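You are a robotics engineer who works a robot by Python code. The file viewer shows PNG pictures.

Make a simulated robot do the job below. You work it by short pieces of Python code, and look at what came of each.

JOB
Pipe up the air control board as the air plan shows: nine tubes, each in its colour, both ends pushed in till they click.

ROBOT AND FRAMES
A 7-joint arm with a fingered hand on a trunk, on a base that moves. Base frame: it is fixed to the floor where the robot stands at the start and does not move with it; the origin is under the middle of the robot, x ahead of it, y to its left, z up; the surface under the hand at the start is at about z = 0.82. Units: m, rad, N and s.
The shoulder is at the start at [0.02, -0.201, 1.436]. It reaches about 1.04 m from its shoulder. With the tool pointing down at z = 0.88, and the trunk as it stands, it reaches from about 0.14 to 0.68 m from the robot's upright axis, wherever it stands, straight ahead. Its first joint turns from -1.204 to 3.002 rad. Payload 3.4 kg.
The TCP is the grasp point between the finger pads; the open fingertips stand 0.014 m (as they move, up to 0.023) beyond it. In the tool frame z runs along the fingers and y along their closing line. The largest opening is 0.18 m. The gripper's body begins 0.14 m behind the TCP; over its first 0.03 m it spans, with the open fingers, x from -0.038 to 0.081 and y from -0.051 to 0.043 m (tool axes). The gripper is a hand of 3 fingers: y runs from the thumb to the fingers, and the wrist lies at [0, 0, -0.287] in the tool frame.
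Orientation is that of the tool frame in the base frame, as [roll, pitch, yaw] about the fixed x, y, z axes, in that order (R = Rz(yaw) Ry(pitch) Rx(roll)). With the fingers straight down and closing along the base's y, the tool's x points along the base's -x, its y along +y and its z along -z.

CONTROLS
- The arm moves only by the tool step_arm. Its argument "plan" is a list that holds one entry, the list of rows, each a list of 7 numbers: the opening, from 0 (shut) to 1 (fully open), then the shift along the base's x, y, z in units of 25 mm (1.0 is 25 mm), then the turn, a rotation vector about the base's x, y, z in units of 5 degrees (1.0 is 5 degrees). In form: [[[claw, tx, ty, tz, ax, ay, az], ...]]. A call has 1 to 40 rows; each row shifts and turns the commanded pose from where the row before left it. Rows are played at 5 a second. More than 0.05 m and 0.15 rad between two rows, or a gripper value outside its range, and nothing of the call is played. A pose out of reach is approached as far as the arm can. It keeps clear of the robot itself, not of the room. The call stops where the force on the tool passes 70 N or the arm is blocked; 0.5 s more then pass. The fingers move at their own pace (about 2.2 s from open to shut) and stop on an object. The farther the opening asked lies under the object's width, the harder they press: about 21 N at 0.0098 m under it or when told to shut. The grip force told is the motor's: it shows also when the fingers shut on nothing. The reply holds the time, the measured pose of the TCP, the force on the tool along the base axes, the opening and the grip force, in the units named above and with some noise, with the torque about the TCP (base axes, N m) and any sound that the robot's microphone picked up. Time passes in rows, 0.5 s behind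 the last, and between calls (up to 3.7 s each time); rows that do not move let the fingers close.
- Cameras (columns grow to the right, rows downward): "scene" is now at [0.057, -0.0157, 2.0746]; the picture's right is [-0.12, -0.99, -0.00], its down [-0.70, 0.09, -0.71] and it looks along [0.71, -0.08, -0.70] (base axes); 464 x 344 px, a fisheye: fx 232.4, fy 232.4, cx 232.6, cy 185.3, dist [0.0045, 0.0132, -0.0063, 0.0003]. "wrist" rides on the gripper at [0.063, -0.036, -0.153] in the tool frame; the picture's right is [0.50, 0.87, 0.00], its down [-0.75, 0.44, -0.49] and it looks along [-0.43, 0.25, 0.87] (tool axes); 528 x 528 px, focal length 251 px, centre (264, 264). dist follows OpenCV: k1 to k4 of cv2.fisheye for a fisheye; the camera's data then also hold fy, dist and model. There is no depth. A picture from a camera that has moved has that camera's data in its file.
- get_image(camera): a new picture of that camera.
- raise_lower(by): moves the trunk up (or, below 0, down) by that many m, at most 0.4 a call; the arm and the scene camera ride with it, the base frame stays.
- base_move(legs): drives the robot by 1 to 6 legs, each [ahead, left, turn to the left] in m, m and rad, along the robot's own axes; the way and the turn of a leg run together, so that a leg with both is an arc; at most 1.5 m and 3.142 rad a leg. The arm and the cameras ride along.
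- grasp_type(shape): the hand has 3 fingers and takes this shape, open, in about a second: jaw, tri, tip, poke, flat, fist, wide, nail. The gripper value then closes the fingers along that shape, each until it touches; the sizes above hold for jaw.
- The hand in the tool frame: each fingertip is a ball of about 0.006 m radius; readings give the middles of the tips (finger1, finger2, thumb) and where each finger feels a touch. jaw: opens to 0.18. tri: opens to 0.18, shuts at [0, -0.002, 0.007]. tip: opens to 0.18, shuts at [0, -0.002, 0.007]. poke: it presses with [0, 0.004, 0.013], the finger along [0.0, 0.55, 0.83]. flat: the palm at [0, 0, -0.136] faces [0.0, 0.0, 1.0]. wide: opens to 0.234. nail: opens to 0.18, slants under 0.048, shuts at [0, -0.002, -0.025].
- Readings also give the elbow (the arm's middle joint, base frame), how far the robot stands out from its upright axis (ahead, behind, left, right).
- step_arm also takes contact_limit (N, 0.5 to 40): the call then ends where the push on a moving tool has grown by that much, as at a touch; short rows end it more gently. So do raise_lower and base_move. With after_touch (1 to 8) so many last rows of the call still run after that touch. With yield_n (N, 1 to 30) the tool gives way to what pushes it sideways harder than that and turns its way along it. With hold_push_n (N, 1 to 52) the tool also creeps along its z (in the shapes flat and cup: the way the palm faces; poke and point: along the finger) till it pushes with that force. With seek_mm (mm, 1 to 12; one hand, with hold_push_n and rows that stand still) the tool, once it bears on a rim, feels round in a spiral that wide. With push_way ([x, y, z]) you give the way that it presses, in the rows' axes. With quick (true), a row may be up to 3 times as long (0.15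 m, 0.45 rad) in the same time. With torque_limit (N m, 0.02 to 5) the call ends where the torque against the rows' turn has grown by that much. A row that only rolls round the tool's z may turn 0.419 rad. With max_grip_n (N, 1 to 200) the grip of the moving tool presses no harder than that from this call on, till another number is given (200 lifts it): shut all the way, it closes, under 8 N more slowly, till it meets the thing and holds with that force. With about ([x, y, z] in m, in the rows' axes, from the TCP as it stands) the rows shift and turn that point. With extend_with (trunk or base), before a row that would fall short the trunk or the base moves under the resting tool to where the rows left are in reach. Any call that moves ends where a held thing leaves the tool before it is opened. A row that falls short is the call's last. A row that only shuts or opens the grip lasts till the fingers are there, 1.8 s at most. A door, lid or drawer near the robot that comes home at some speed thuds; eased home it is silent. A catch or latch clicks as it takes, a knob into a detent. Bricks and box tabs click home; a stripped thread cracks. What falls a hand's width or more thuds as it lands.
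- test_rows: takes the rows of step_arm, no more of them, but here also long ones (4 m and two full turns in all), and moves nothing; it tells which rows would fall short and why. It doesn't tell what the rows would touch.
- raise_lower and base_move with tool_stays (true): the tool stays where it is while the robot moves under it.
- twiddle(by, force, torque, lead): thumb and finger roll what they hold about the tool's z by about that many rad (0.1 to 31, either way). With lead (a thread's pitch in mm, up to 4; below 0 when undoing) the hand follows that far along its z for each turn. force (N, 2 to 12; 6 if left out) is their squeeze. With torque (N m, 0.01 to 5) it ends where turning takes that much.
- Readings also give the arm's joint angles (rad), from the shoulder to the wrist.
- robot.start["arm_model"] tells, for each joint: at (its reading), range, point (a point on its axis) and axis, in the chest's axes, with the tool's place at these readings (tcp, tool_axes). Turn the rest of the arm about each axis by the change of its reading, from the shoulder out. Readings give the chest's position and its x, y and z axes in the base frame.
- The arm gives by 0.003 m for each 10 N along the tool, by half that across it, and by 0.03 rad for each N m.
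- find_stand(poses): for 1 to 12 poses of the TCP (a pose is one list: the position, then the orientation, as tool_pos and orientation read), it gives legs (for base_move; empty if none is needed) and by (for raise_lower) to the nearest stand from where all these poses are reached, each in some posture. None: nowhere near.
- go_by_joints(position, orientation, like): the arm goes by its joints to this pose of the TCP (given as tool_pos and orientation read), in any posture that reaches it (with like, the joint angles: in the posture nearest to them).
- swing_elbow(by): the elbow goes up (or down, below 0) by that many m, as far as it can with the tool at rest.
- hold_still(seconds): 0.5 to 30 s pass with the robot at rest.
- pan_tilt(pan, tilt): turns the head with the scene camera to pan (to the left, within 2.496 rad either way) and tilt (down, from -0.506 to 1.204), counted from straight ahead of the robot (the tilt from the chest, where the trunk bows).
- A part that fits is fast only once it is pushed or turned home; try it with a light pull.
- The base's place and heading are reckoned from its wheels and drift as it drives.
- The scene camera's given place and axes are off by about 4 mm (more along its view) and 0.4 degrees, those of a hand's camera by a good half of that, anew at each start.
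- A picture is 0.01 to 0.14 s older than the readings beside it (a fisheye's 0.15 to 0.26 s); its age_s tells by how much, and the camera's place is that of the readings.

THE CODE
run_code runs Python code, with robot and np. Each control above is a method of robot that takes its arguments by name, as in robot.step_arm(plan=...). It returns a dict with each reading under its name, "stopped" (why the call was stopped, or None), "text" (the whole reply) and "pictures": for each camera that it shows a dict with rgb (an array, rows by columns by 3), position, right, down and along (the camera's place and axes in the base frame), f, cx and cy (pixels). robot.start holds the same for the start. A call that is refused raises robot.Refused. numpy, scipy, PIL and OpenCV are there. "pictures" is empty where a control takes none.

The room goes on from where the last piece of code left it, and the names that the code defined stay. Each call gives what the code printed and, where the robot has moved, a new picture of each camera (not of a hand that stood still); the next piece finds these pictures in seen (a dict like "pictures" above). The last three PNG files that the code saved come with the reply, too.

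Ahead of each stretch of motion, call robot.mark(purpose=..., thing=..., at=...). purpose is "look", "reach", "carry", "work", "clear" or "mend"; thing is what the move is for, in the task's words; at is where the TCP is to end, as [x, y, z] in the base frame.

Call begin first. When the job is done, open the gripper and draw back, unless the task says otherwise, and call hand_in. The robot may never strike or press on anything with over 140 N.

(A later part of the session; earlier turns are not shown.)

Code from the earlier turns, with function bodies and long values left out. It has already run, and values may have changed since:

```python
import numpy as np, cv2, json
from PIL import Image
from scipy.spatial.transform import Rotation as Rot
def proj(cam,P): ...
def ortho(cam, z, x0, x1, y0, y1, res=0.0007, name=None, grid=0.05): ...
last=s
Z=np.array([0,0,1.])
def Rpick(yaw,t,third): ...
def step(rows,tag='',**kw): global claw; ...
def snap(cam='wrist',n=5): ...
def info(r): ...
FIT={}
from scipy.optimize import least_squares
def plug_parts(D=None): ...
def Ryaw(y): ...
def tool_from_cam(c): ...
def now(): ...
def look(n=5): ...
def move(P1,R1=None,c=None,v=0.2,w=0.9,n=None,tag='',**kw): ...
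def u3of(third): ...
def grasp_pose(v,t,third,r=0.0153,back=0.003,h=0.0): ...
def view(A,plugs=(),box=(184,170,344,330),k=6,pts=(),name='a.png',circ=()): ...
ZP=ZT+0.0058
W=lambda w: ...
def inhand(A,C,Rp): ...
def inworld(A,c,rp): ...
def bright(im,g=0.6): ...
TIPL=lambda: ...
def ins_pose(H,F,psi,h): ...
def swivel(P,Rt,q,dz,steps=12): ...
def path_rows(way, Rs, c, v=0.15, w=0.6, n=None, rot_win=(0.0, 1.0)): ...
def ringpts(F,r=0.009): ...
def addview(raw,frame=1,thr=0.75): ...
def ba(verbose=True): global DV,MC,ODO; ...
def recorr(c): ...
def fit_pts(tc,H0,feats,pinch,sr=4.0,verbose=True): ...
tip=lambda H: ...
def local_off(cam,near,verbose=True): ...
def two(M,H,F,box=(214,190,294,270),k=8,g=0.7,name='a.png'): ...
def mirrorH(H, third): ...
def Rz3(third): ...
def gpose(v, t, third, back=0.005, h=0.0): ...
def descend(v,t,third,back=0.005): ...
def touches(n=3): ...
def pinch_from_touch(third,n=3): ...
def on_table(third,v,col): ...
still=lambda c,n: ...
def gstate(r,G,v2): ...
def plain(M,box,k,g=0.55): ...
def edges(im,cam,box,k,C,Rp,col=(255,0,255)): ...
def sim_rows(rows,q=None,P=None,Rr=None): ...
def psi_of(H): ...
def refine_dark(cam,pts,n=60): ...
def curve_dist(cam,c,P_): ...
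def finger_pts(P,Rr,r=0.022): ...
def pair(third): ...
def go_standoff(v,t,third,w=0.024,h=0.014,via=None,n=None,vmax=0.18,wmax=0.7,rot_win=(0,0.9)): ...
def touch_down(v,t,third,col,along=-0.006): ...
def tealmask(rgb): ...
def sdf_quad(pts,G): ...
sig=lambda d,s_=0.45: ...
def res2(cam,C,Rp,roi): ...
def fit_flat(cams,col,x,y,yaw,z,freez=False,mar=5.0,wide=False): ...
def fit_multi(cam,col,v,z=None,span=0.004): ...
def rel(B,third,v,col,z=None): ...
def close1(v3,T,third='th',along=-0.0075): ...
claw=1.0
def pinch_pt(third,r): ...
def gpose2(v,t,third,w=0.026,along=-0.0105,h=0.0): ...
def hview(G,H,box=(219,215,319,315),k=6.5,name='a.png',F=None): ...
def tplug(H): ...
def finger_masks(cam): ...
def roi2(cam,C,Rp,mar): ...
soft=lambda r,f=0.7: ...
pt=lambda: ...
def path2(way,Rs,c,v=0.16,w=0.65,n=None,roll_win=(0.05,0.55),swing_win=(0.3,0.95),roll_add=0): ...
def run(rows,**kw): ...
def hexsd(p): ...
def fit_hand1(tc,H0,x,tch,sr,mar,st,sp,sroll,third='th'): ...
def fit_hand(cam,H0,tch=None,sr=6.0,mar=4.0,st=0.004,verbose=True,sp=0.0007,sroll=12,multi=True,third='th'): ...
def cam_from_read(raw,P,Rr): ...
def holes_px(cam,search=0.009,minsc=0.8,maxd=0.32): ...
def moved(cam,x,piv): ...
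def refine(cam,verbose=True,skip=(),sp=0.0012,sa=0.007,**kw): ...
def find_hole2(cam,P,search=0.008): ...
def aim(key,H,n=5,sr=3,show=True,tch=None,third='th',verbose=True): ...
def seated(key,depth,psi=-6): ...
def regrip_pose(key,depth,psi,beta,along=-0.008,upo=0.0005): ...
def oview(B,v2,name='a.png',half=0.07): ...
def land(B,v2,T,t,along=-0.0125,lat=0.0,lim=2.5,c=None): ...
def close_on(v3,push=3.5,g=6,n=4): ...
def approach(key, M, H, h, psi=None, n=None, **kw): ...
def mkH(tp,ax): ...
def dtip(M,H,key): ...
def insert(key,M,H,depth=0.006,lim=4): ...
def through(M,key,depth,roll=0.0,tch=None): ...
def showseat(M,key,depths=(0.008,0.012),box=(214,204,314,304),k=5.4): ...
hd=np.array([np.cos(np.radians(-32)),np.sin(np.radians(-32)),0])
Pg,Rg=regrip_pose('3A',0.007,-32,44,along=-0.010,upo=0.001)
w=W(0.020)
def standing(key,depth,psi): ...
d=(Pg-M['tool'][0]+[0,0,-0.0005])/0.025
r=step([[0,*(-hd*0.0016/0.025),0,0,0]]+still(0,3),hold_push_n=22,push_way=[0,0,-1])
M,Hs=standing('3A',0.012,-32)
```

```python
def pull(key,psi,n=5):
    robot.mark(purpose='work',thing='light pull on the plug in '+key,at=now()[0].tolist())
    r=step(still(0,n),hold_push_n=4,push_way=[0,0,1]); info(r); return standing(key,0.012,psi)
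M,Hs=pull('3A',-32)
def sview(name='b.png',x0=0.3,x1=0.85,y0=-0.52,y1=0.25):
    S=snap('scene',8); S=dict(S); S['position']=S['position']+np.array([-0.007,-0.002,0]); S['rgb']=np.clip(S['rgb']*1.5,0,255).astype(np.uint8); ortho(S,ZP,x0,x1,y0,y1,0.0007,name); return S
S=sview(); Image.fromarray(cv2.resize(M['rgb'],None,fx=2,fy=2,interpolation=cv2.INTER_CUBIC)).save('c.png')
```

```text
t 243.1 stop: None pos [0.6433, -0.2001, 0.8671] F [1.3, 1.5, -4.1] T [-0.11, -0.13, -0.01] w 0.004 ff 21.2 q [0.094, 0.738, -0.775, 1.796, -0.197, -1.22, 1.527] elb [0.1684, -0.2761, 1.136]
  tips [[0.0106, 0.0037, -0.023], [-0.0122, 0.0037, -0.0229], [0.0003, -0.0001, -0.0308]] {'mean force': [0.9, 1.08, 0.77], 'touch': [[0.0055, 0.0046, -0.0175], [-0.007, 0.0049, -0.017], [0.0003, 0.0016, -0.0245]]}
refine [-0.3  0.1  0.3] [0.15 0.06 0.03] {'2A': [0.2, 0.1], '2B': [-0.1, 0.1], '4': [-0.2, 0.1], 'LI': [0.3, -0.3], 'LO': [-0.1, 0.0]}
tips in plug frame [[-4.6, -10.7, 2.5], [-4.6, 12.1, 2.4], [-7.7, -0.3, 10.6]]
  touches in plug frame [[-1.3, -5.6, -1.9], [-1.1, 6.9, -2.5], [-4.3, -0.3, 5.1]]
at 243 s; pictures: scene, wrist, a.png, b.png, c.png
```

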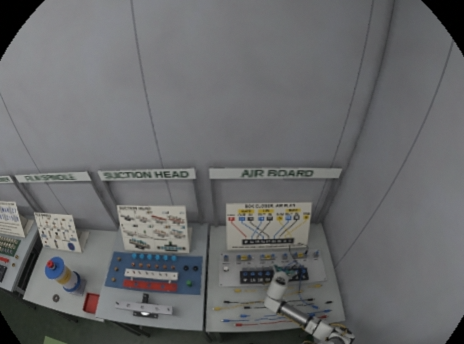

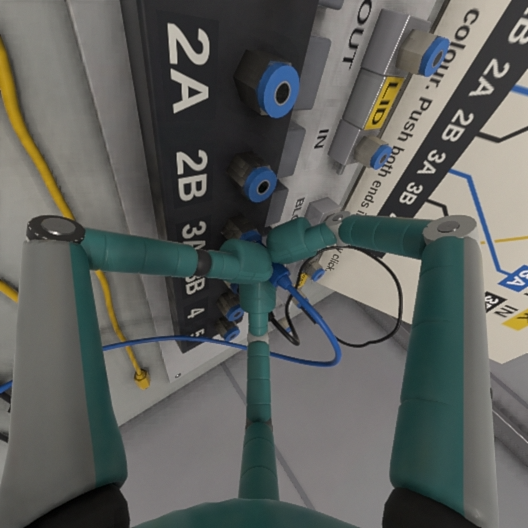

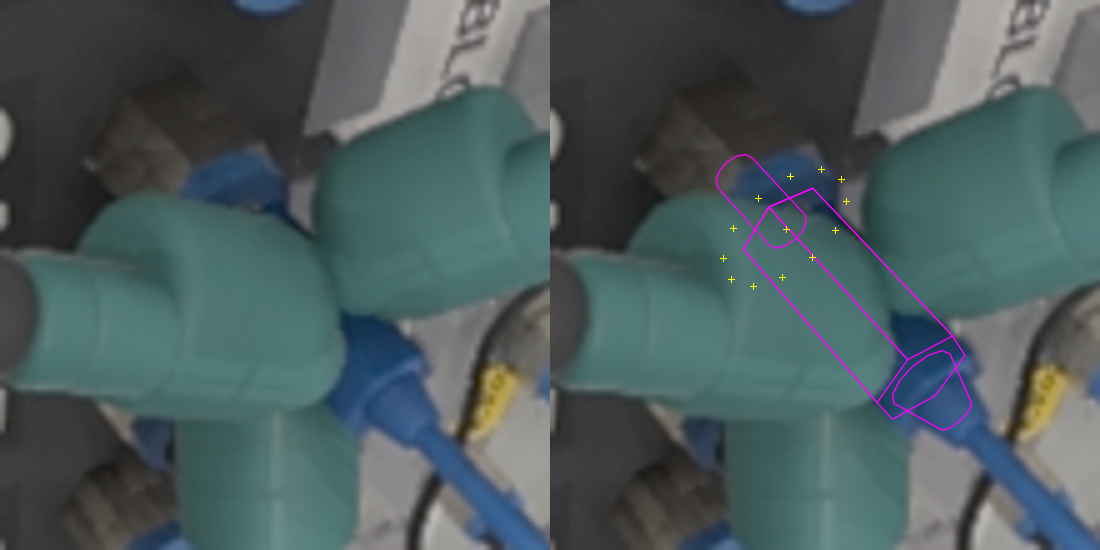

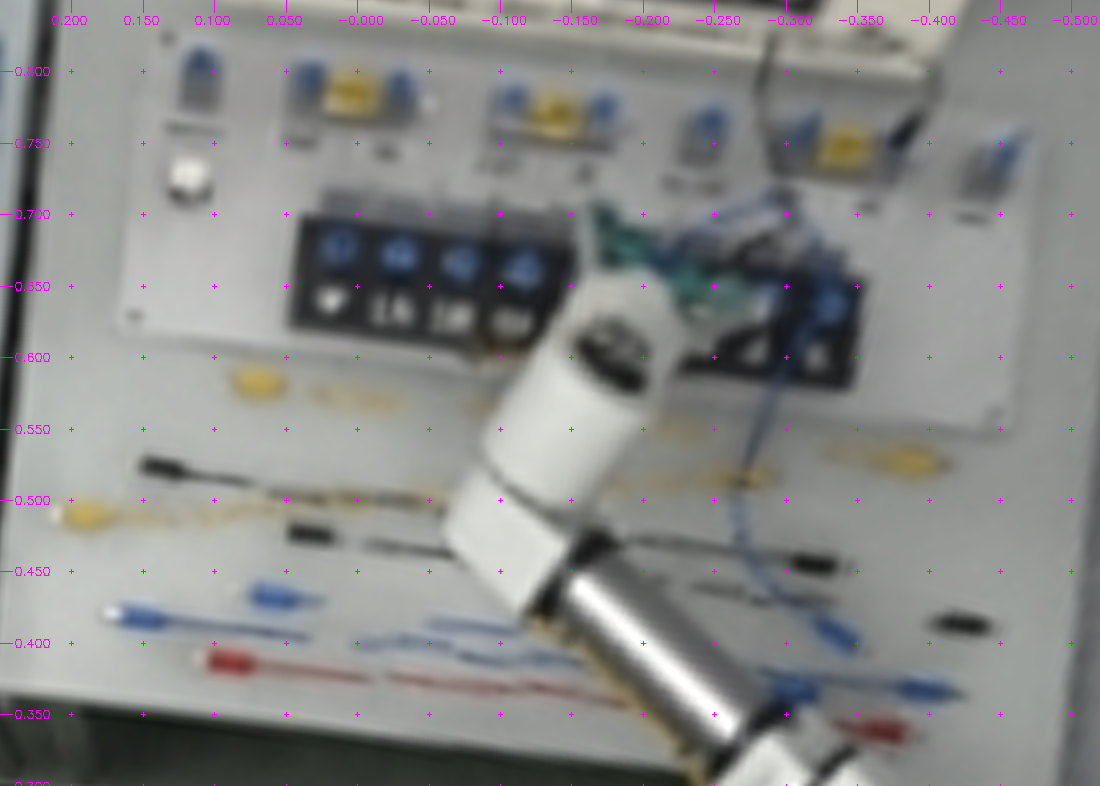

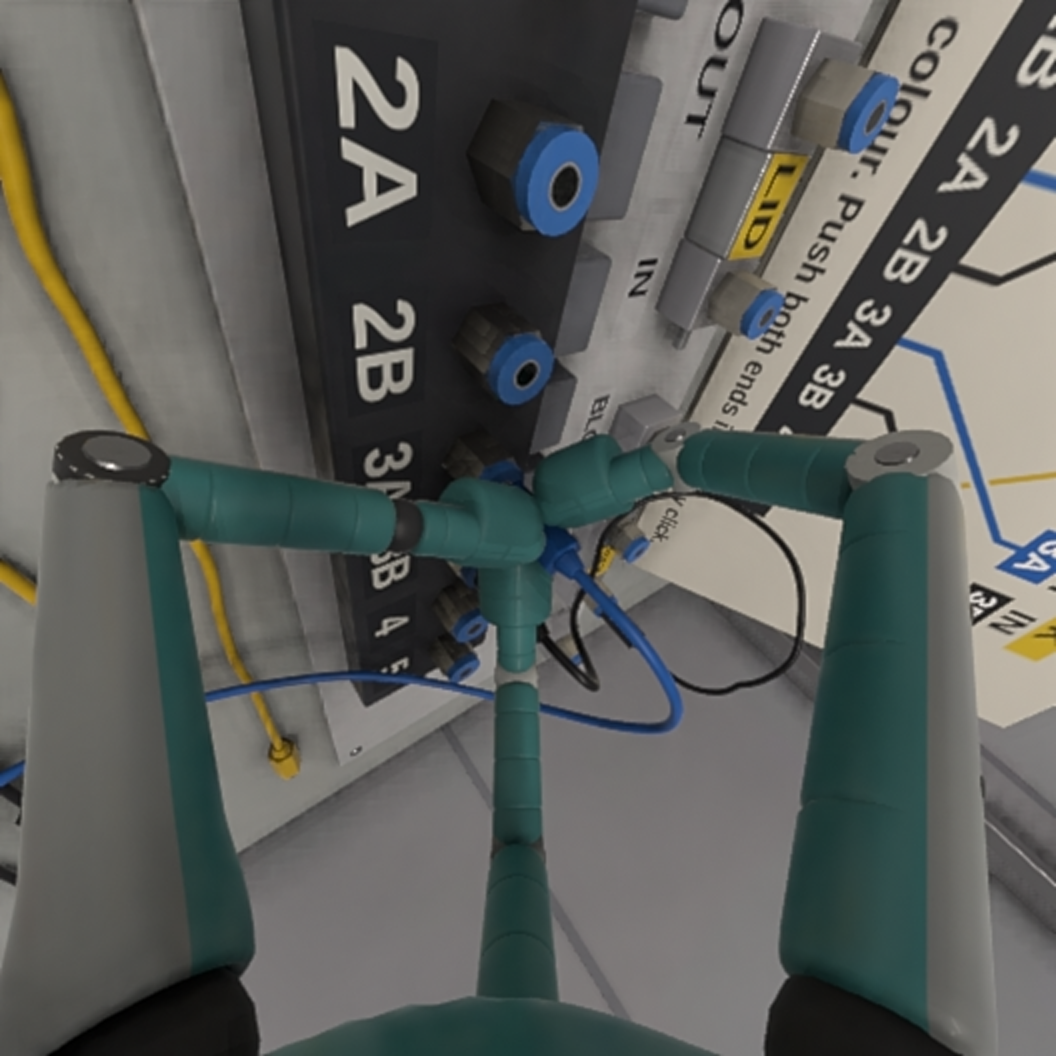

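```python
def release(w=0.026,back=0.06):
    P,Rr=now(); robot.mark(purpose='clear',thing='let go of the plug',at=(P-Rr[:,2]*back).tolist())
    return still(W(w),1),P,Rr
v=np.array([0.407,-0.334,np.radians(-128),ZP]); T_=24
Pg,Rg=gpose2(v,T_,'th',0.022,along=-0.0125,h=0.035)
rows0,P,Rr=release(); Pb=P-Rr[:,2]*0.055+[0,0,0.01]
rows1=rows0+path_rows([P,Pb],[Rr,Rr],W(0.026),n=3)
rows2=path2([Pb,Pb+[-0.05,0.01,0.07],[0.42,-0.27,1.02],Pg+[0,0,0.07],Pg],[Rr,Rg],W(0.022),v=0.2,w=0.7,roll_win=(0.1,0.85),swing_win=(0.0,0.8)); print(len(rows2)); o=sim_rows(rows1+rows2)
t_=robot.test_rows(plan=[rows1+rows2])['text']; print(t_[:200])
if t_.startswith('every row'):
    r=step(rows1); info(r); A=refine(look(5),minsc=0.7,skip=('3A',)); Image.fromarray(np.hstack([plain(A,(170,130,270,230),5.4,0.6),edges(plain(A,(170,130,270,230),5.4,0.6),A,(170,130,270,230),5.4,*seated('3A',0.012,-32))])).save('c.png')
    robot.mark(purpose='reach',thing='blue tube for TUCK OUT, free plug',at=(Pg-[0,0,0.035]).tolist())
    r=step(rows2); info(r); B=look(5); v2,T=rel(B,'th',v,None); oview(B,v2,'b.png'); hview(B,inhand(B,v2[[0,1,3]],Ryaw(v2[2])),box=(204,200,334,330),k=4.2)
```

```text
21
min wall gap elbow 0.033 wrist 0.213 err 0.0001 min|q6| 1.21 end q [ 0.18  1.15 -0.87  1.89  0.82 -1.56 -0.2 ] elb [ 0.17 -0.38  1.26]
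every row is in reach
fingertips at the last pose, as now bent (base frame): [[0.401, -0.323, 0.864], [0.419, -0.337, 0.864], [0.41, -0.33, 0.873]]
t 245.6 stop: None pos [0.6109, -0.178, 0.9215] F [-0.3, 0.0, 0.0] T [0.01, 0.0, 0.02] w 0.0261 ff 0.1 q [0.04, 0.775, -0.745, 2.012, -0.188, -1.382, 1.499] elb [0.1569, -0.2884, 1.1471]
  tips [[0.0174, 0.0099, -0.0249], [-0.0167, 0.0096, -0.0251], [0.0008, -0.0191, -0.0253]] {}
refine [-0.1 -0.3  0.3] [ 0.16 -0.03  0.04] {'2A': [0.2, 0.1], '2B': [-0.1, 0.1], '4': [-0.3, 0.1], '5': [0.1, -0.1], 'LI': [0.0, -0.0], 'BLOW': [0.1, -0.1], 'LO': [-0.0, -0.0]}
t 250.3 stop: None pos [0.3999, -0.339, 0.845] F [0.3, -0.5, -0.6] T [0.02, 0.02, 0.01] w 0.0227 ff 0.1 q [0.166, 1.166, -0.85, 1.92, 0.824, -1.569, -0.183] elb [0.1671, -0.3796, 1.2682]
  tips [[0.0154, 0.0084, -0.0251], [-0.0144, 0.0076, -0.0248], [-0.0001, -0.0176, -0.0245]] {}
plug [ 0.4047 -0.3383] -121.2 e 0.30 tips(al,lat,up) mm [[-16.1, -16.4, 38.4], [-11.7, 13.1, 38.4], [9.5, -3.9, 48.4]]
at 250 s; pictures: scene, wrist, c.png, b.png, a.png
```

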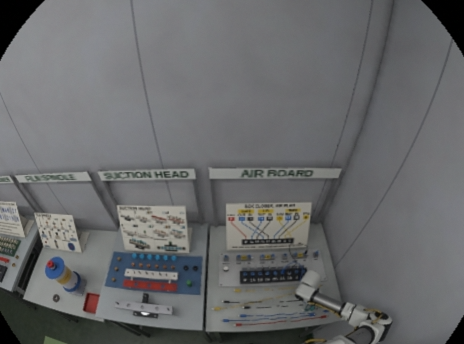

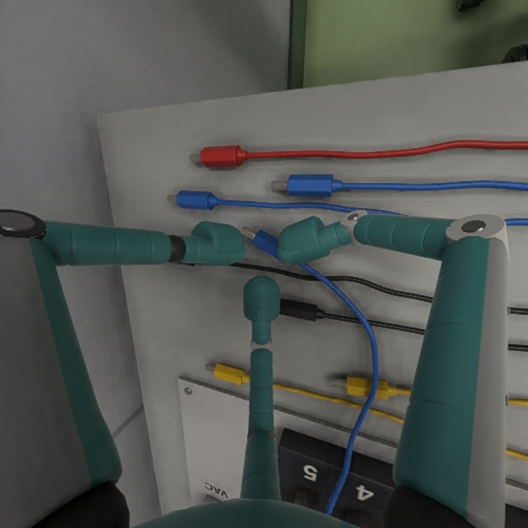

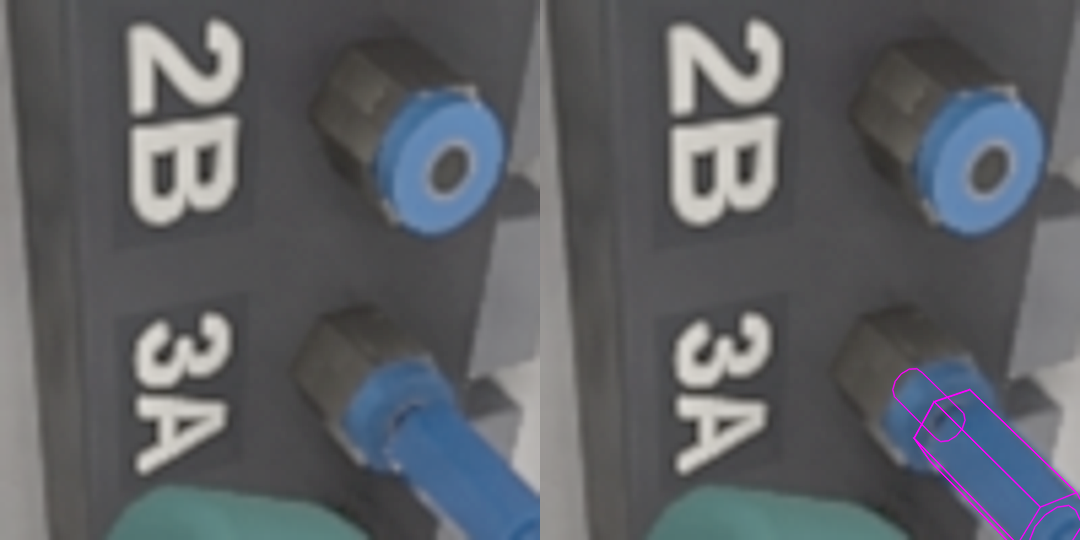

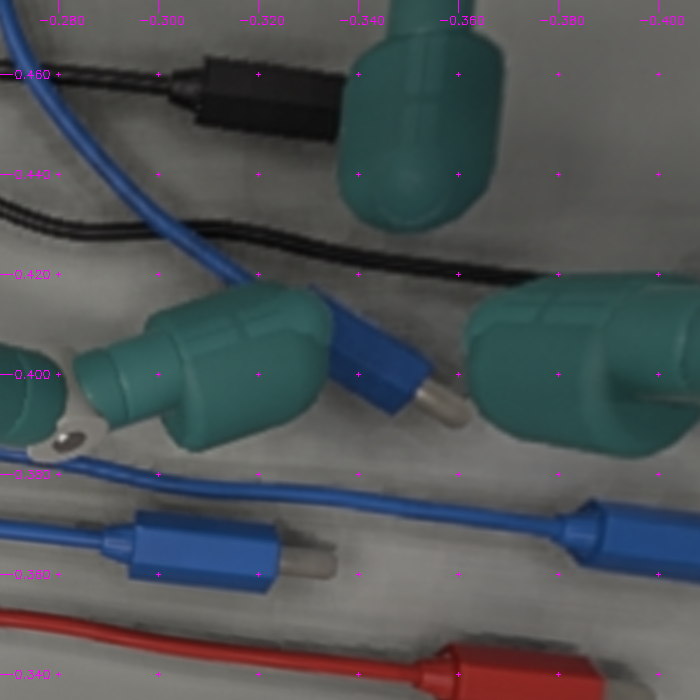

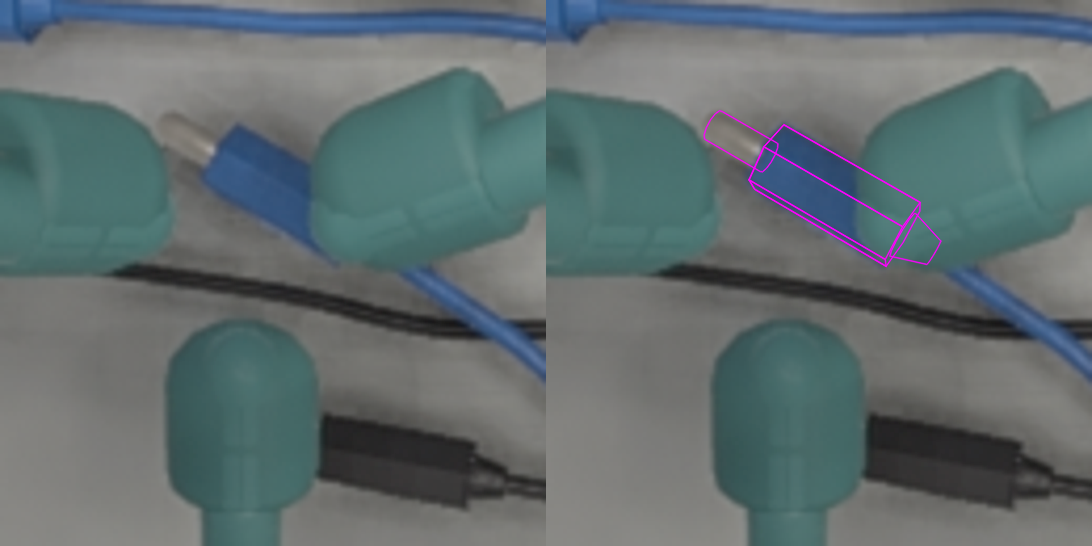

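```python
def fit_seat(cam,key,d0=0.011,psis=(-50,-30,-10),verbose=True):
    out=[]
    for psi in psis:
        def mk(x):
            C,Rp=seated(key,x[0],psi+x[1]); Rd=Rot.from_rotvec([x[2],x[3],0]).as_matrix(); return FIT[key]+Rd@(C-FIT[key]),Rd@Rp
        x=np.array([d0,0,0,0.]); sc=np.array([1e-3,5,0.02,0.02])
        for it in range(2):
            roi=roi2(cam,*mk(x),4.0); o=least_squares(lambda w:np.r_[res2(cam,*mk(x+w*sc),roi)*0.6,(x+w*sc)[2:]/0.03],np.zeros(4),max_nfev=25); x=x+o.x*sc
        out.append((np.sqrt(np.mean(o.fun**2)),x,mk(x),psi))
    e,x,pz,psi=min(out,key=lambda o:o[0])
    if verbose: print(key,'depth %.1f mm'%(x[0]*1000),'psi %.0f'%(psi+x[1]),'tilt',np.round(np.degrees(x[2:]),1),'e %.2f'%e)
    return x[0],pz
dp,pz=fit_seat(A,'3A'); bx=(215,185,295,265); Image.fromarray(np.hstack([plain(A,bx,6.7,0.6),edges(plain(A,bx,6.7,0.6),A,bx,6.7,*pz)])).save('c.png')
def nudge(B,v2,T,t,push,along=-0.005,hup=0.0065):
    # push>0: the plug is moved toward +lateral (its left seen along the pin) by that much
    a=np.array([np.cos(v2[2]),np.sin(v2[2]),0]); b=np.cross(Z,a); m=T[:2].mean(0); gap=(abs(T[0,1]-T[1,1])/2-0.0115)
    rv=np.degrees(Rot.from_matrix(Rpick(v2[2],t,'th')@B['tool'][1].T).as_rotvec())/5; piv=B['tool'][1]@np.array([0,0.008,-0.025])
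    d=(b*(0-m[1])+a*(along-m[0])+Z*(hup-m[2]))/0.025; k=int(max(3,np.ceil(np.linalg.norm(d)*0.025/0.005))); wl=np.diff(np.clip(np.linspace(0,1,k+1)*1.5,0,1))
    rows=[[claw,d[0]*wl[i],d[1]*wl[i],d[2]/k,*(rv*wl[i])] for i in range(k)]
    s=b*(push+np.sign(push)*gap)/0.025; n=int(np.ceil(np.linalg.norm(s)*0.025/0.004)); rows+=[[claw,*(s/n),0,0,0]]*n; sim_rows(rows)
    r=step(rows,contact_limit=6,about=piv.tolist()); info(r)
    v3=v2.copy(); v3[:2]+=b[:2]*push; B2=look(5); v3,T3=rel(B2,'th',v3,None); oview(B2,v3,'b.png'); hview(B2,inhand(B2,v3[[0,1,3]],Ryaw(v3[2])),box=(204,200,334,330),k=4.2); return B2,v3,T3
B2,v3,T3=nudge(B,v2,T,T_,-0.009)
```

```text
3A depth 9.5 mm psi -26 tilt [2.6 1.5] e 0.49
min wall gap elbow 0.047 wrist 0.209 err 0.0001 min|q6| 1.47 end q [ 0.13  1.15 -0.91  1.87  0.73 -1.47 -0.26] elb [ 0.16 -0.38  1.26]
t 253.1 stop: None pos [0.3908, -0.3442, 0.814] F [0.6, -1.1, 3.2] T [0.1, -0.23, -0.1] w 0.0225 ff 0.1 q [0.122, 1.155, -0.899, 1.888, 0.724, -1.471, -0.257] elb [0.1608, -0.3762, 1.2605]
  tips [[0.0154, 0.0084, -0.0251], [-0.016, 0.0084, -0.0253], [-0.0001, -0.0176, -0.0245]] {'touch': [None, [-0.0439, 0.0273, -0.0304], None]}
plug [ 0.3938 -0.3323] -127.9 e 0.45 tips(al,lat,up) mm [[-5.1, -13.3, 7.9], [-8.9, 17.9, 8.1], [17.0, 4.9, 17.8]]
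at 253 s; pictures: scene, wrist, c.png, b.png, a.png
```

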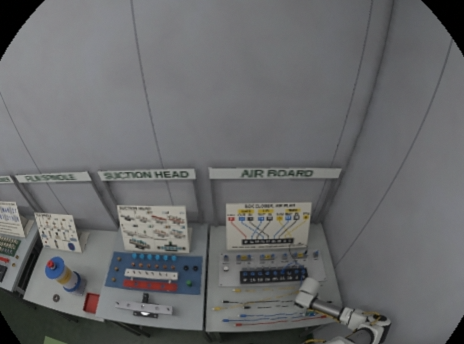

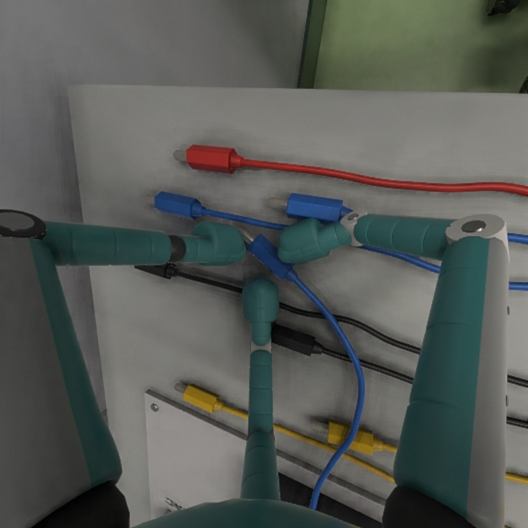

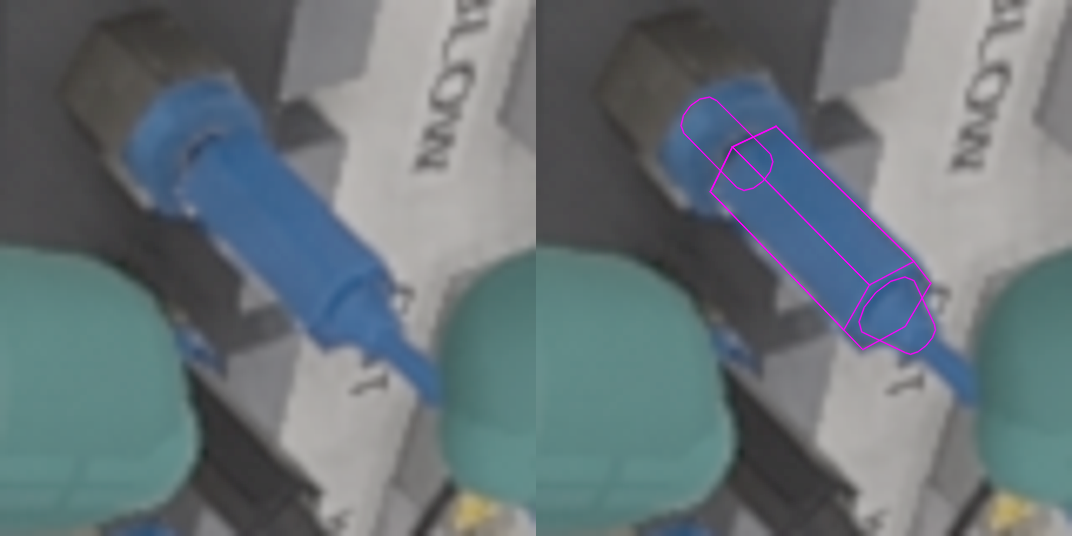

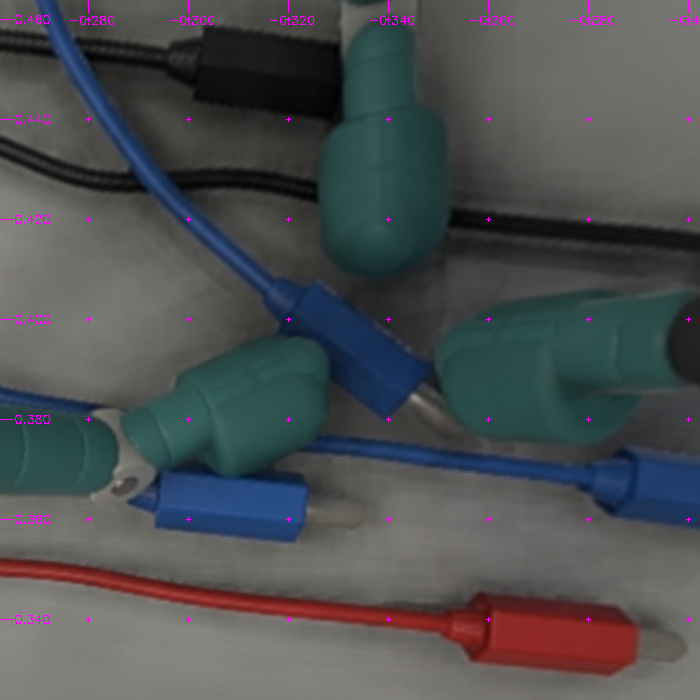

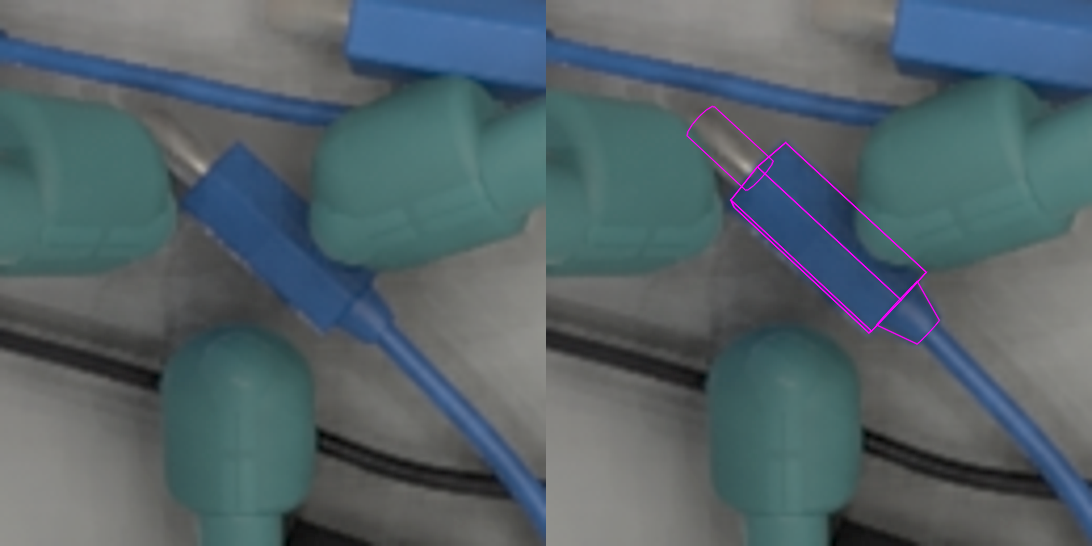

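```python
def land(B,v2,T,t,along=-0.0125,lat=0.0,lim=3,c=None,roll=0.0,dyaw=0.0):
    c=claw if c is None else c
    a=np.array([np.cos(v2[2]),np.sin(v2[2]),0]); b=np.cross(Z,a); m=T[:2].mean(0)
    Rg=Rot.from_rotvec(a*np.radians(roll)).as_matrix()@Rpick(v2[2]+np.radians(dyaw),t,'th')
    sh=(b*(lat-m[1])+a*(along-m[0]))/0.025; rv=np.degrees(Rot.from_matrix(Rg@B['tool'][1].T).as_rotvec())/5
    h=m[2]-0.0015; k=max(1,int(np.ceil(max(np.abs(rv).max()/0.7,np.linalg.norm(sh)*0.025/0.004,(h-0.011)/0.0045))))
    d1=max(h-0.011,0); piv=B['tool'][1]@np.array([0,0.008,-0.025])
    rows=[[c,*(sh/k+[0,0,-d1/k/0.025]),*(rv/k)]]*k; down=[[c,0,0,-0.0028/0.025,0,0,0]]*int(np.ceil((h-d1+0.006)/0.0028))
    if abs(last['ft_force'][2])>1.8: step(rows,about=piv.tolist()); rows=[]
    r=step(rows+down,contact_limit=lim,about=piv.tolist()); info(r)
    B2=look(5); v3,T3=rel(B2,'th',v2,None); hview(B2,inhand(B2,v3[[0,1,3]],Ryaw(v3[2])),box=(204,200,334,330),k=4.2); return B2,v3,T3
B3,v4,T4=land(B2,v3,T3,17,roll=4.5,lim=4)
```

```text
t 256.0 stop: stopped in row 3: the force on the tool changed by as much as was asked; the commanded pose now lies on the row's line, as far along as the tool got pos [0.3913, -0.3364, 0.8105] F [0.4, 0.2, 1.1] T [-0.02, 0.04, 0.05] w 0.0224 ff 0.1 q [0.031, 1.216, -0.85, 1.943, 0.71, -1.325, -0.099] elb [0.1446, -0.3867, 1.2786]
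  tips [[0.0154, 0.0084, -0.0251], [-0.0144, 0.01, -0.0244], [-0.0001, -0.0176, -0.0245]] {'touch': [None, None, [0.0044, -0.0176, -0.018]], 'stopped in row 3': "the force on the tool changed by as much as was asked; the commanded pose now lies on the row's line, as far along as the tool got"}
plug [ 0.3917 -0.3314] -129.2 e 0.45 tips(al,lat,up) mm [[-11.3, -15.2, 5.5], [-13.2, 14.5, 6.7], [13.4, 0.2, 13.8]]
at 256 s; pictures: scene, wrist, a.png
```

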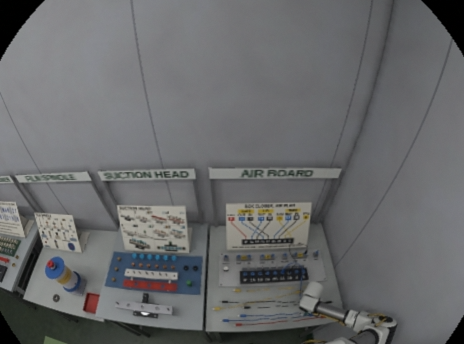

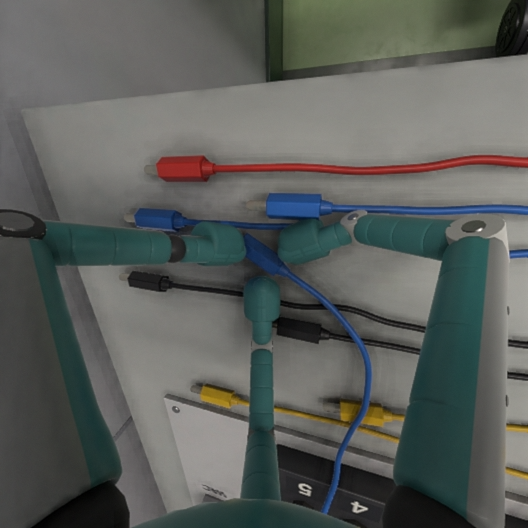

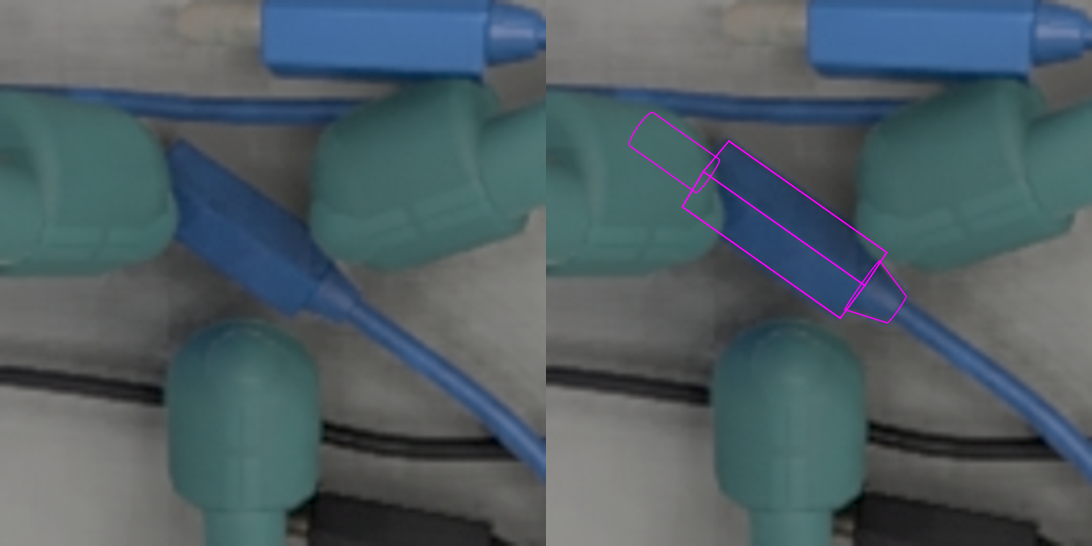

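```python
def close_on(v3,push=9.5,g=7,n=7,pre=2):
    r=step(still(claw,pre)+still(0.0,n),hold_push_n=push,push_way=[0,0,-1],max_grip_n=g); info(r)
    G=look(5); gstate(r,G,v3); H0=inhand(G,v3[[0,1,3]],Ryaw(v3[2]))
    if all(t is not None for t in r.get('touch',[None])): H=fit_hand(G,H0,sr=5)
    else: H=H0
    hview(G,H,box=(204,200,334,330),k=4.2); return G,H
G,H=close_on(v4,push=10.5)
```

```text
t 258.6 stop: None pos [0.3931, -0.3372, 0.8126] F [-0.7, -1.0, 9.1] T [0.1, -0.02, -0.02] w 0.0064 ff 4.9 q [0.03, 1.218, -0.848, 1.943, 0.712, -1.321, -0.101] elb [0.1469, -0.3864, 1.2811]
  tips [[0.0124, 0.0049, -0.0262], [-0.0083, 0.0041, -0.0264], [0.0005, -0.0022, -0.0282]] {'mean force': [-1.25, -1.29, 10.42], 'touch': [[0.0078, 0.005, -0.0196], [-0.0034, 0.0041, -0.0209], [0.003, -0.0012, -0.0207]]}
  tips [[-8.2, -12.5, 10.7], [-8.0, 8.1, 12.8], [-2.3, -0.8, 15.6]] touch [[-6.5, -7.4, 4.8], [-6.3, 3.7, 7.2], [-1.0, -2.7, 8.0]]
shift [-1.7 -1.7  3.5] rot [9.5 0.  1. ] e 0.50 axis [ 0.005 -0.956  0.293] beta 73.0 tip [  2.5 -24.   -9. ] touch [[-4.9, -5.3, 2.1], [-4.5, 6.0, 2.7], [0.7, -0.3, 4.6]]
at 259 s; pictures: scene, wrist, a.png
```

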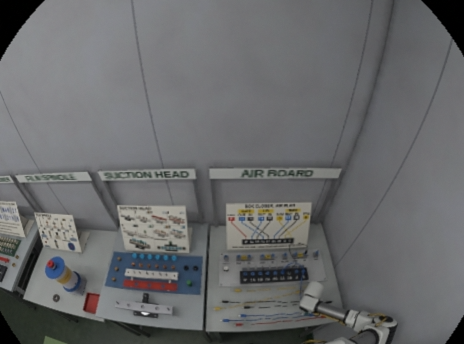

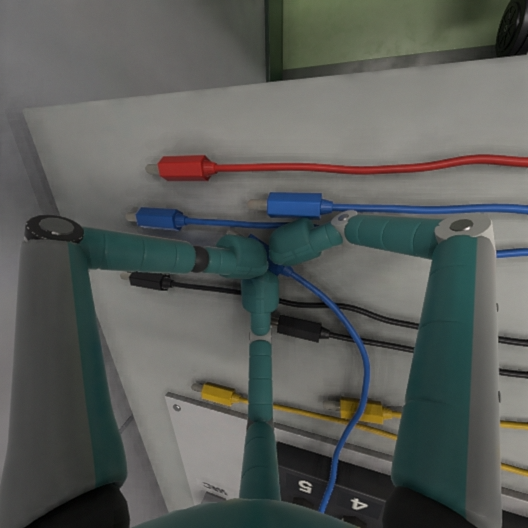

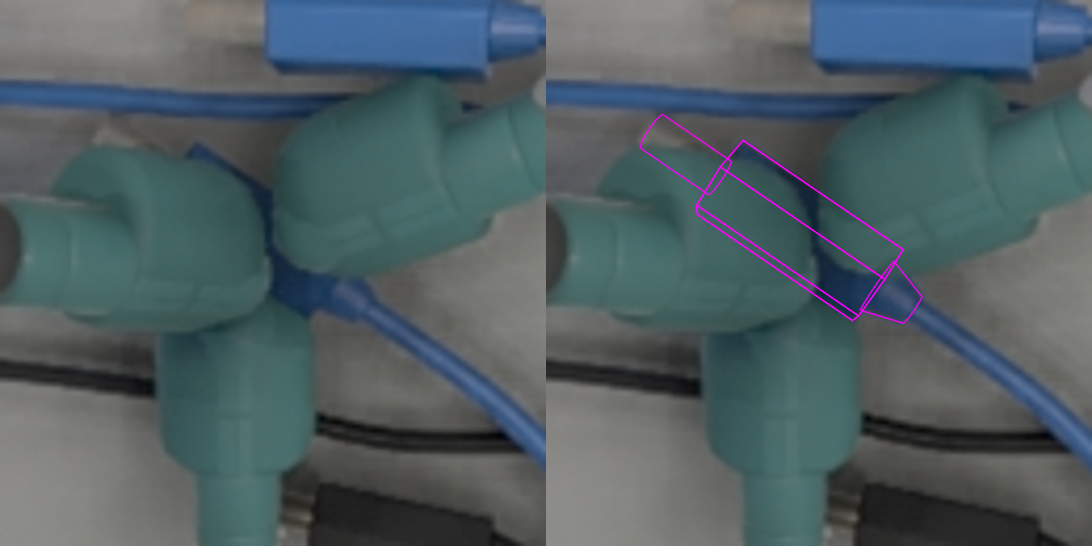

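```python
robot.mark(purpose='mend',thing='blue tube, free plug: slide it clear of its neighbours',at=(now()[0]+[-0.001,-0.023,0]).tolist())
rows=[[0,0,-0.002/0.025,0.001/0.025,0,0,0]]+[[0,-0.0002/0.025,-0.0042/0.025,0,0,0,0]]*5
r=step(rows); info(r)
v5=v4.copy(); v5[:2]+=[-0.001,-0.023]
w=W(0.023); Rg=Rpick(v5[2],26,'th'); P,Rr=now(); rv=np.degrees(Rot.from_matrix(Rg@Rr.T).as_rotvec())/5; a=np.array([np.cos(v5[2]),np.sin(v5[2]),0])
rows=[[w,0,0,0.002/0.025,0,0,0]]+[[w,*((-a*0.002+Z*0.001)/3/0.025),*(rv/3)]]*3; sim_rows(rows)
r=step(rows,about=(Rr@np.array([0,0.008,-0.025])).tolist()); info(r)
B=look(5); v2,T=rel(B,'th',v5,None); oview(B,v2,'b.png'); hview(B,inhand(B,v2[[0,1,3]],Ryaw(v2[2])),box=(204,200,334,330),k=4.2)
```

```text
t 260.2 stop: None pos [0.3906, -0.3592, 0.8117] F [0.3, 2.2, 7.8] T [0.02, 0.04, 0.02] w 0.0057 ff 4.8 q [0.017, 1.251, -0.841, 1.915, 0.737, -1.272, -0.133] elb [0.1444, -0.3923, 1.2904]
  tips [[0.0116, 0.0051, -0.0273], [-0.0083, 0.0041, -0.0264], [-0.0001, -0.0017, -0.0283]] {'touch': [[0.0056, 0.0055, -0.021], [-0.0029, 0.0048, -0.0214], [0.0021, -0.0003, -0.0233]]}
min wall gap elbow 0.030 wrist 0.176 err 0.0000 min|q6| 1.27 end q [ 0.16  1.11 -0.87  1.8   0.79 -1.54 -0.22] elb [ 0.17 -0.37  1.25]
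t 262.3 stop: None pos [0.3878, -0.3578, 0.8162] F [-0.3, 0.0, -1.3] T [0.03, 0.01, 0.03] w 0.0227 ff 0.1 q [0.152, 1.126, -0.874, 1.822, 0.789, -1.543, -0.201] elb [0.1669, -0.3686, 1.253]
  tips [[0.016, 0.0089, -0.0244], [-0.0161, 0.0093, -0.0243], [0.0, -0.0177, -0.0239]] {}
plug [ 0.3962 -0.3542] -129.3 e 0.58 tips(al,lat,up) mm [[-10.6, -21.4, 9.1], [-11.0, 10.7, 8.7], [13.4, -5.2, 20.4]]
at 262 s; pictures: scene, wrist, b.png, a.png
```

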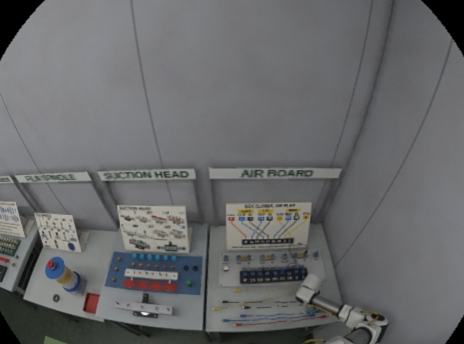

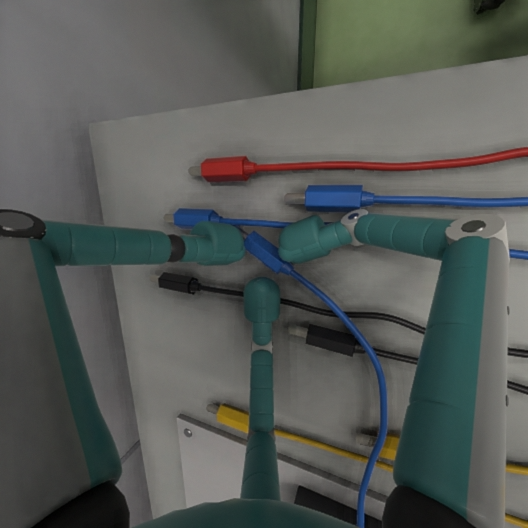

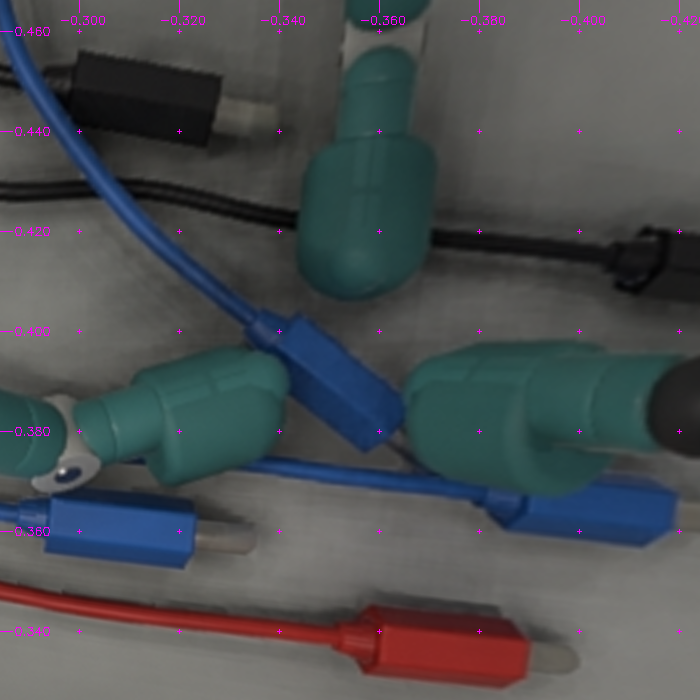

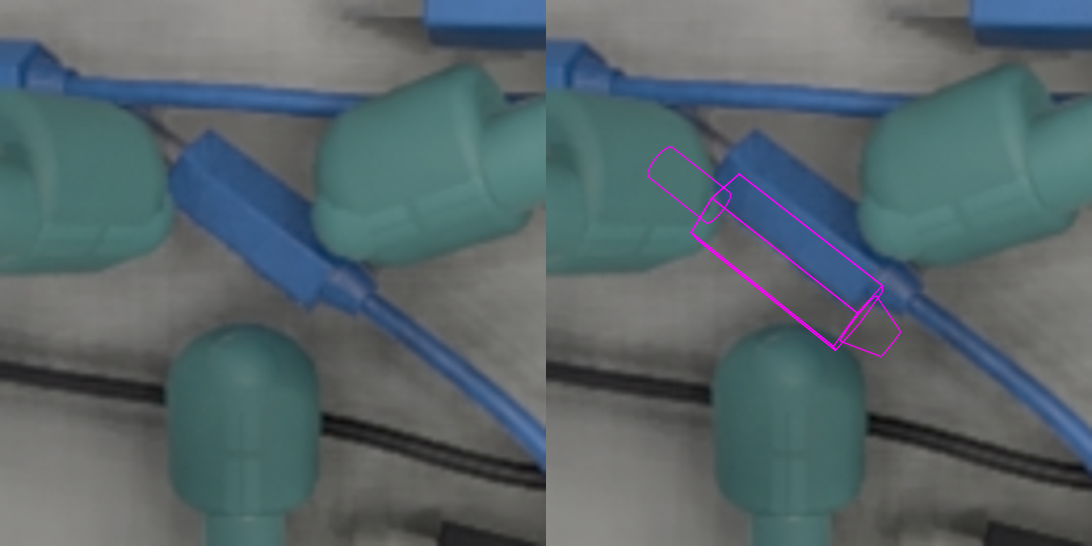

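```python
def colscore(cam,C,Rp):
    pp=plug_parts(); uv=proj(cam,pp['body']@Rp.T+C); m=np.zeros((528,528),np.uint8); cv2.fillConvexPoly(m,cv2.convexHull(np.round(uv*16-8).astype(np.int32)),1,shift=4)
    m=(m>0)&(finger_masks(cam)[0]==0)&(finger_masks(cam)[1]<0.2); im=cam['rgb'][m].astype(float)
    if len(im)<20: return 0
    sat=(im.max(1)-im.min(1))/(im.max(1)+1); return float(((sat>0.35)|(im.max(1)<55)).mean())
def fit_multi(cam,col,v,z=None,span=0.004):
    z=ZP if z is None else z; a=np.array([np.cos(v[2]),np.sin(v[2])]); b=np.array([-a[1],a[0]]); out=[]
    for i,j,k in [(0,0,0),(0,1,0),(0,-1,0),(1,0,0),(-1,0,0),(0,0,1),(0,0,-1),(0,2,0),(0,-2,0)]:
        p=v[:2]+a*i*span+b*j*span; u,e=fit_flat([cam],col,p[0],p[1],v[2]+k*0.2,z,mar=4); cs=colscore(cam,u[[0,1,3]],Ryaw(u[2])); out.append((e+5*max(0,0.92-cs),e,u))
    _,e,u=min(out,key=lambda x:x[0]); return u,e
v2,T=rel(B,'th',np.array([0.390,-0.352,np.radians(-131),ZP]),None); hview(B,inhand(B,v2[[0,1,3]],Ryaw(v2[2])),box=(204,200,334,330),k=4.2,name='b.png')
if abs(v2[0]-0.39)<0.003:
    robot.mark(purpose='reach',thing='blue tube for TUCK OUT, free plug',at=(now()[0]-[0,0,0.007]).tolist())
    B3,v4,T4=land(B,v2,T,26,lim=5)
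```

```text
plug [ 0.3896 -0.3504] -129.6 e 0.62 tips(al,lat,up) mm [[-11.8, -13.9, 9.1], [-12.4, 18.2, 8.7], [12.1, 2.3, 20.4]]
t 264.0 stop: stopped in row 6: the force on the tool changed by as much as was asked; the commanded pose now lies on the row's line, as far along as the tool got pos [0.3863, -0.356, 0.8108] F [-0.5, 0.4, 0.6] T [0.05, -0.03, -0.02] w 0.0224 ff 0.0 q [0.145, 1.119, -0.874, 1.813, 0.782, -1.527, -0.192] elb [0.1674, -0.3698, 1.2505]
  tips [[0.016, 0.0089, -0.0244], [-0.0154, 0.009, -0.025], [-0.0002, -0.0178, -0.0253]] {'stopped in row 6': "the force on the tool changed by as much as was asked; the commanded pose now lies on the row's line, as far along as the tool got"}
plug [ 0.3887 -0.3499] -128.9 e 0.57 tips(al,lat,up) mm [[-12.6, -15.5, 3.1], [-12.5, 15.9, 3.6], [11.3, 0.4, 15.6]]
at 264 s; pictures: scene, wrist, b.png, a.png
```

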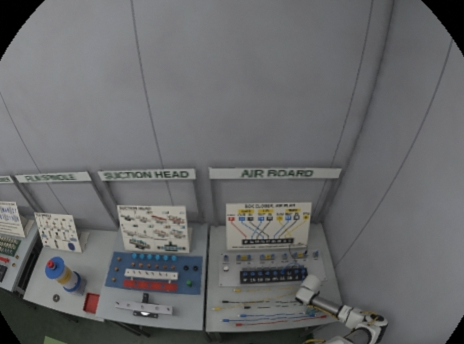

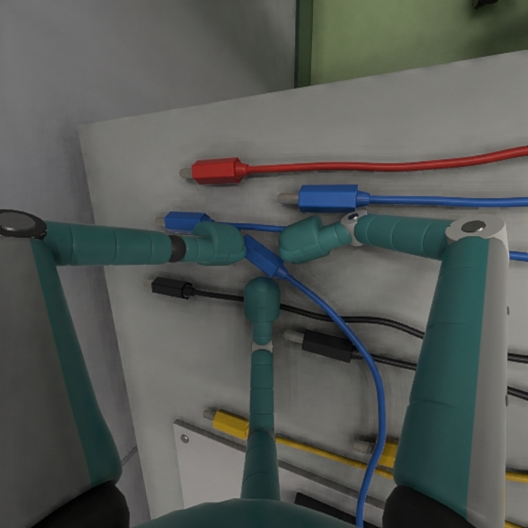

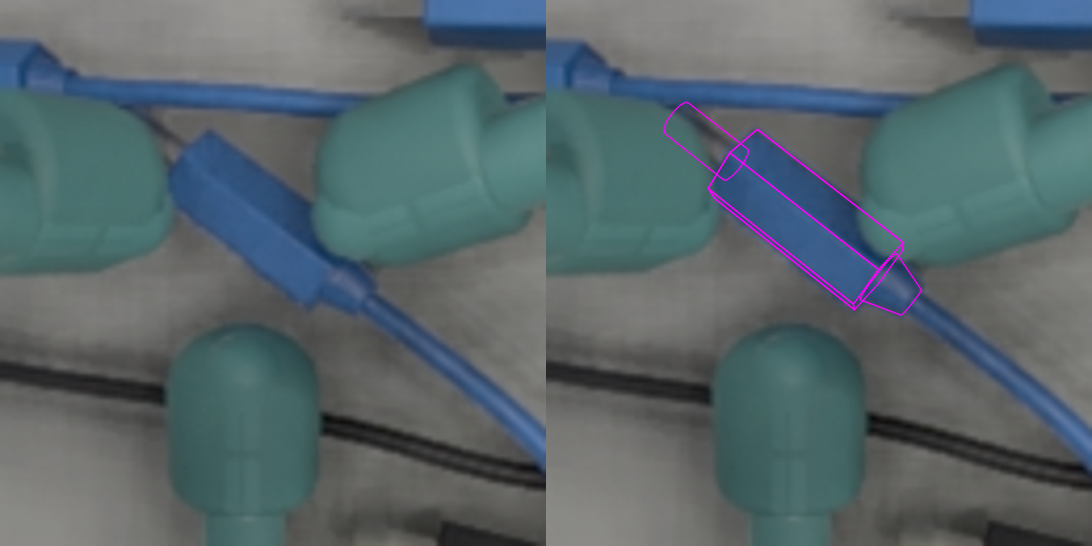

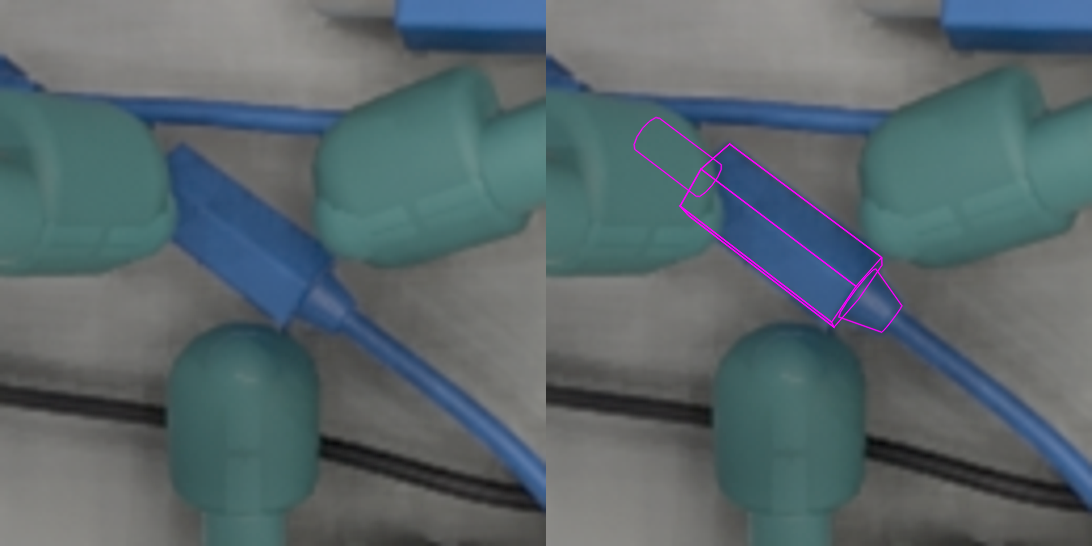

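```python
G,H=close_on(v4,push=10,g=7,n=7,pre=1)
```

```text
t 266.9 stop: None pos [0.3868, -0.3566, 0.8117] F [-0.3, 0.0, 9.0] T [0.1, -0.03, -0.02] w 0.0082 ff 7.1 q [0.145, 1.124, -0.874, 1.815, 0.78, -1.527, -0.19] elb [0.1646, -0.371, 1.2503]
  tips [[0.0124, 0.0078, -0.0241], [-0.0109, 0.0043, -0.0261], [-0.0001, -0.0044, -0.0268]] {'mean force': [-1.35, -1.03, 10.19], 'touch': [[0.0083, 0.0073, -0.0193], [-0.0046, 0.0053, -0.0203], [0.0011, -0.004, -0.02]]}
  tips [[-9.7, -12.0, 5.7], [-7.1, 11.3, 9.1], [0.2, 0.3, 13.5]] touch [[-7.1, -7.9, 1.6], [-5.6, 5.0, 3.4], [2.8, -0.9, 7.2]]
shift [-2.4 -1.1  2.8] rot [8.7 0.9 0.8] e 0.46 axis [-0.031 -0.891  0.453] beta 63.0 tip [  0.6 -20.4  -6.6] touch [[-4.8, -6.8, -0.2], [-3.1, 6.2, -0.3], [5.2, 0.8, 4.5]]
at 267 s; pictures: scene, wrist, a.png
```

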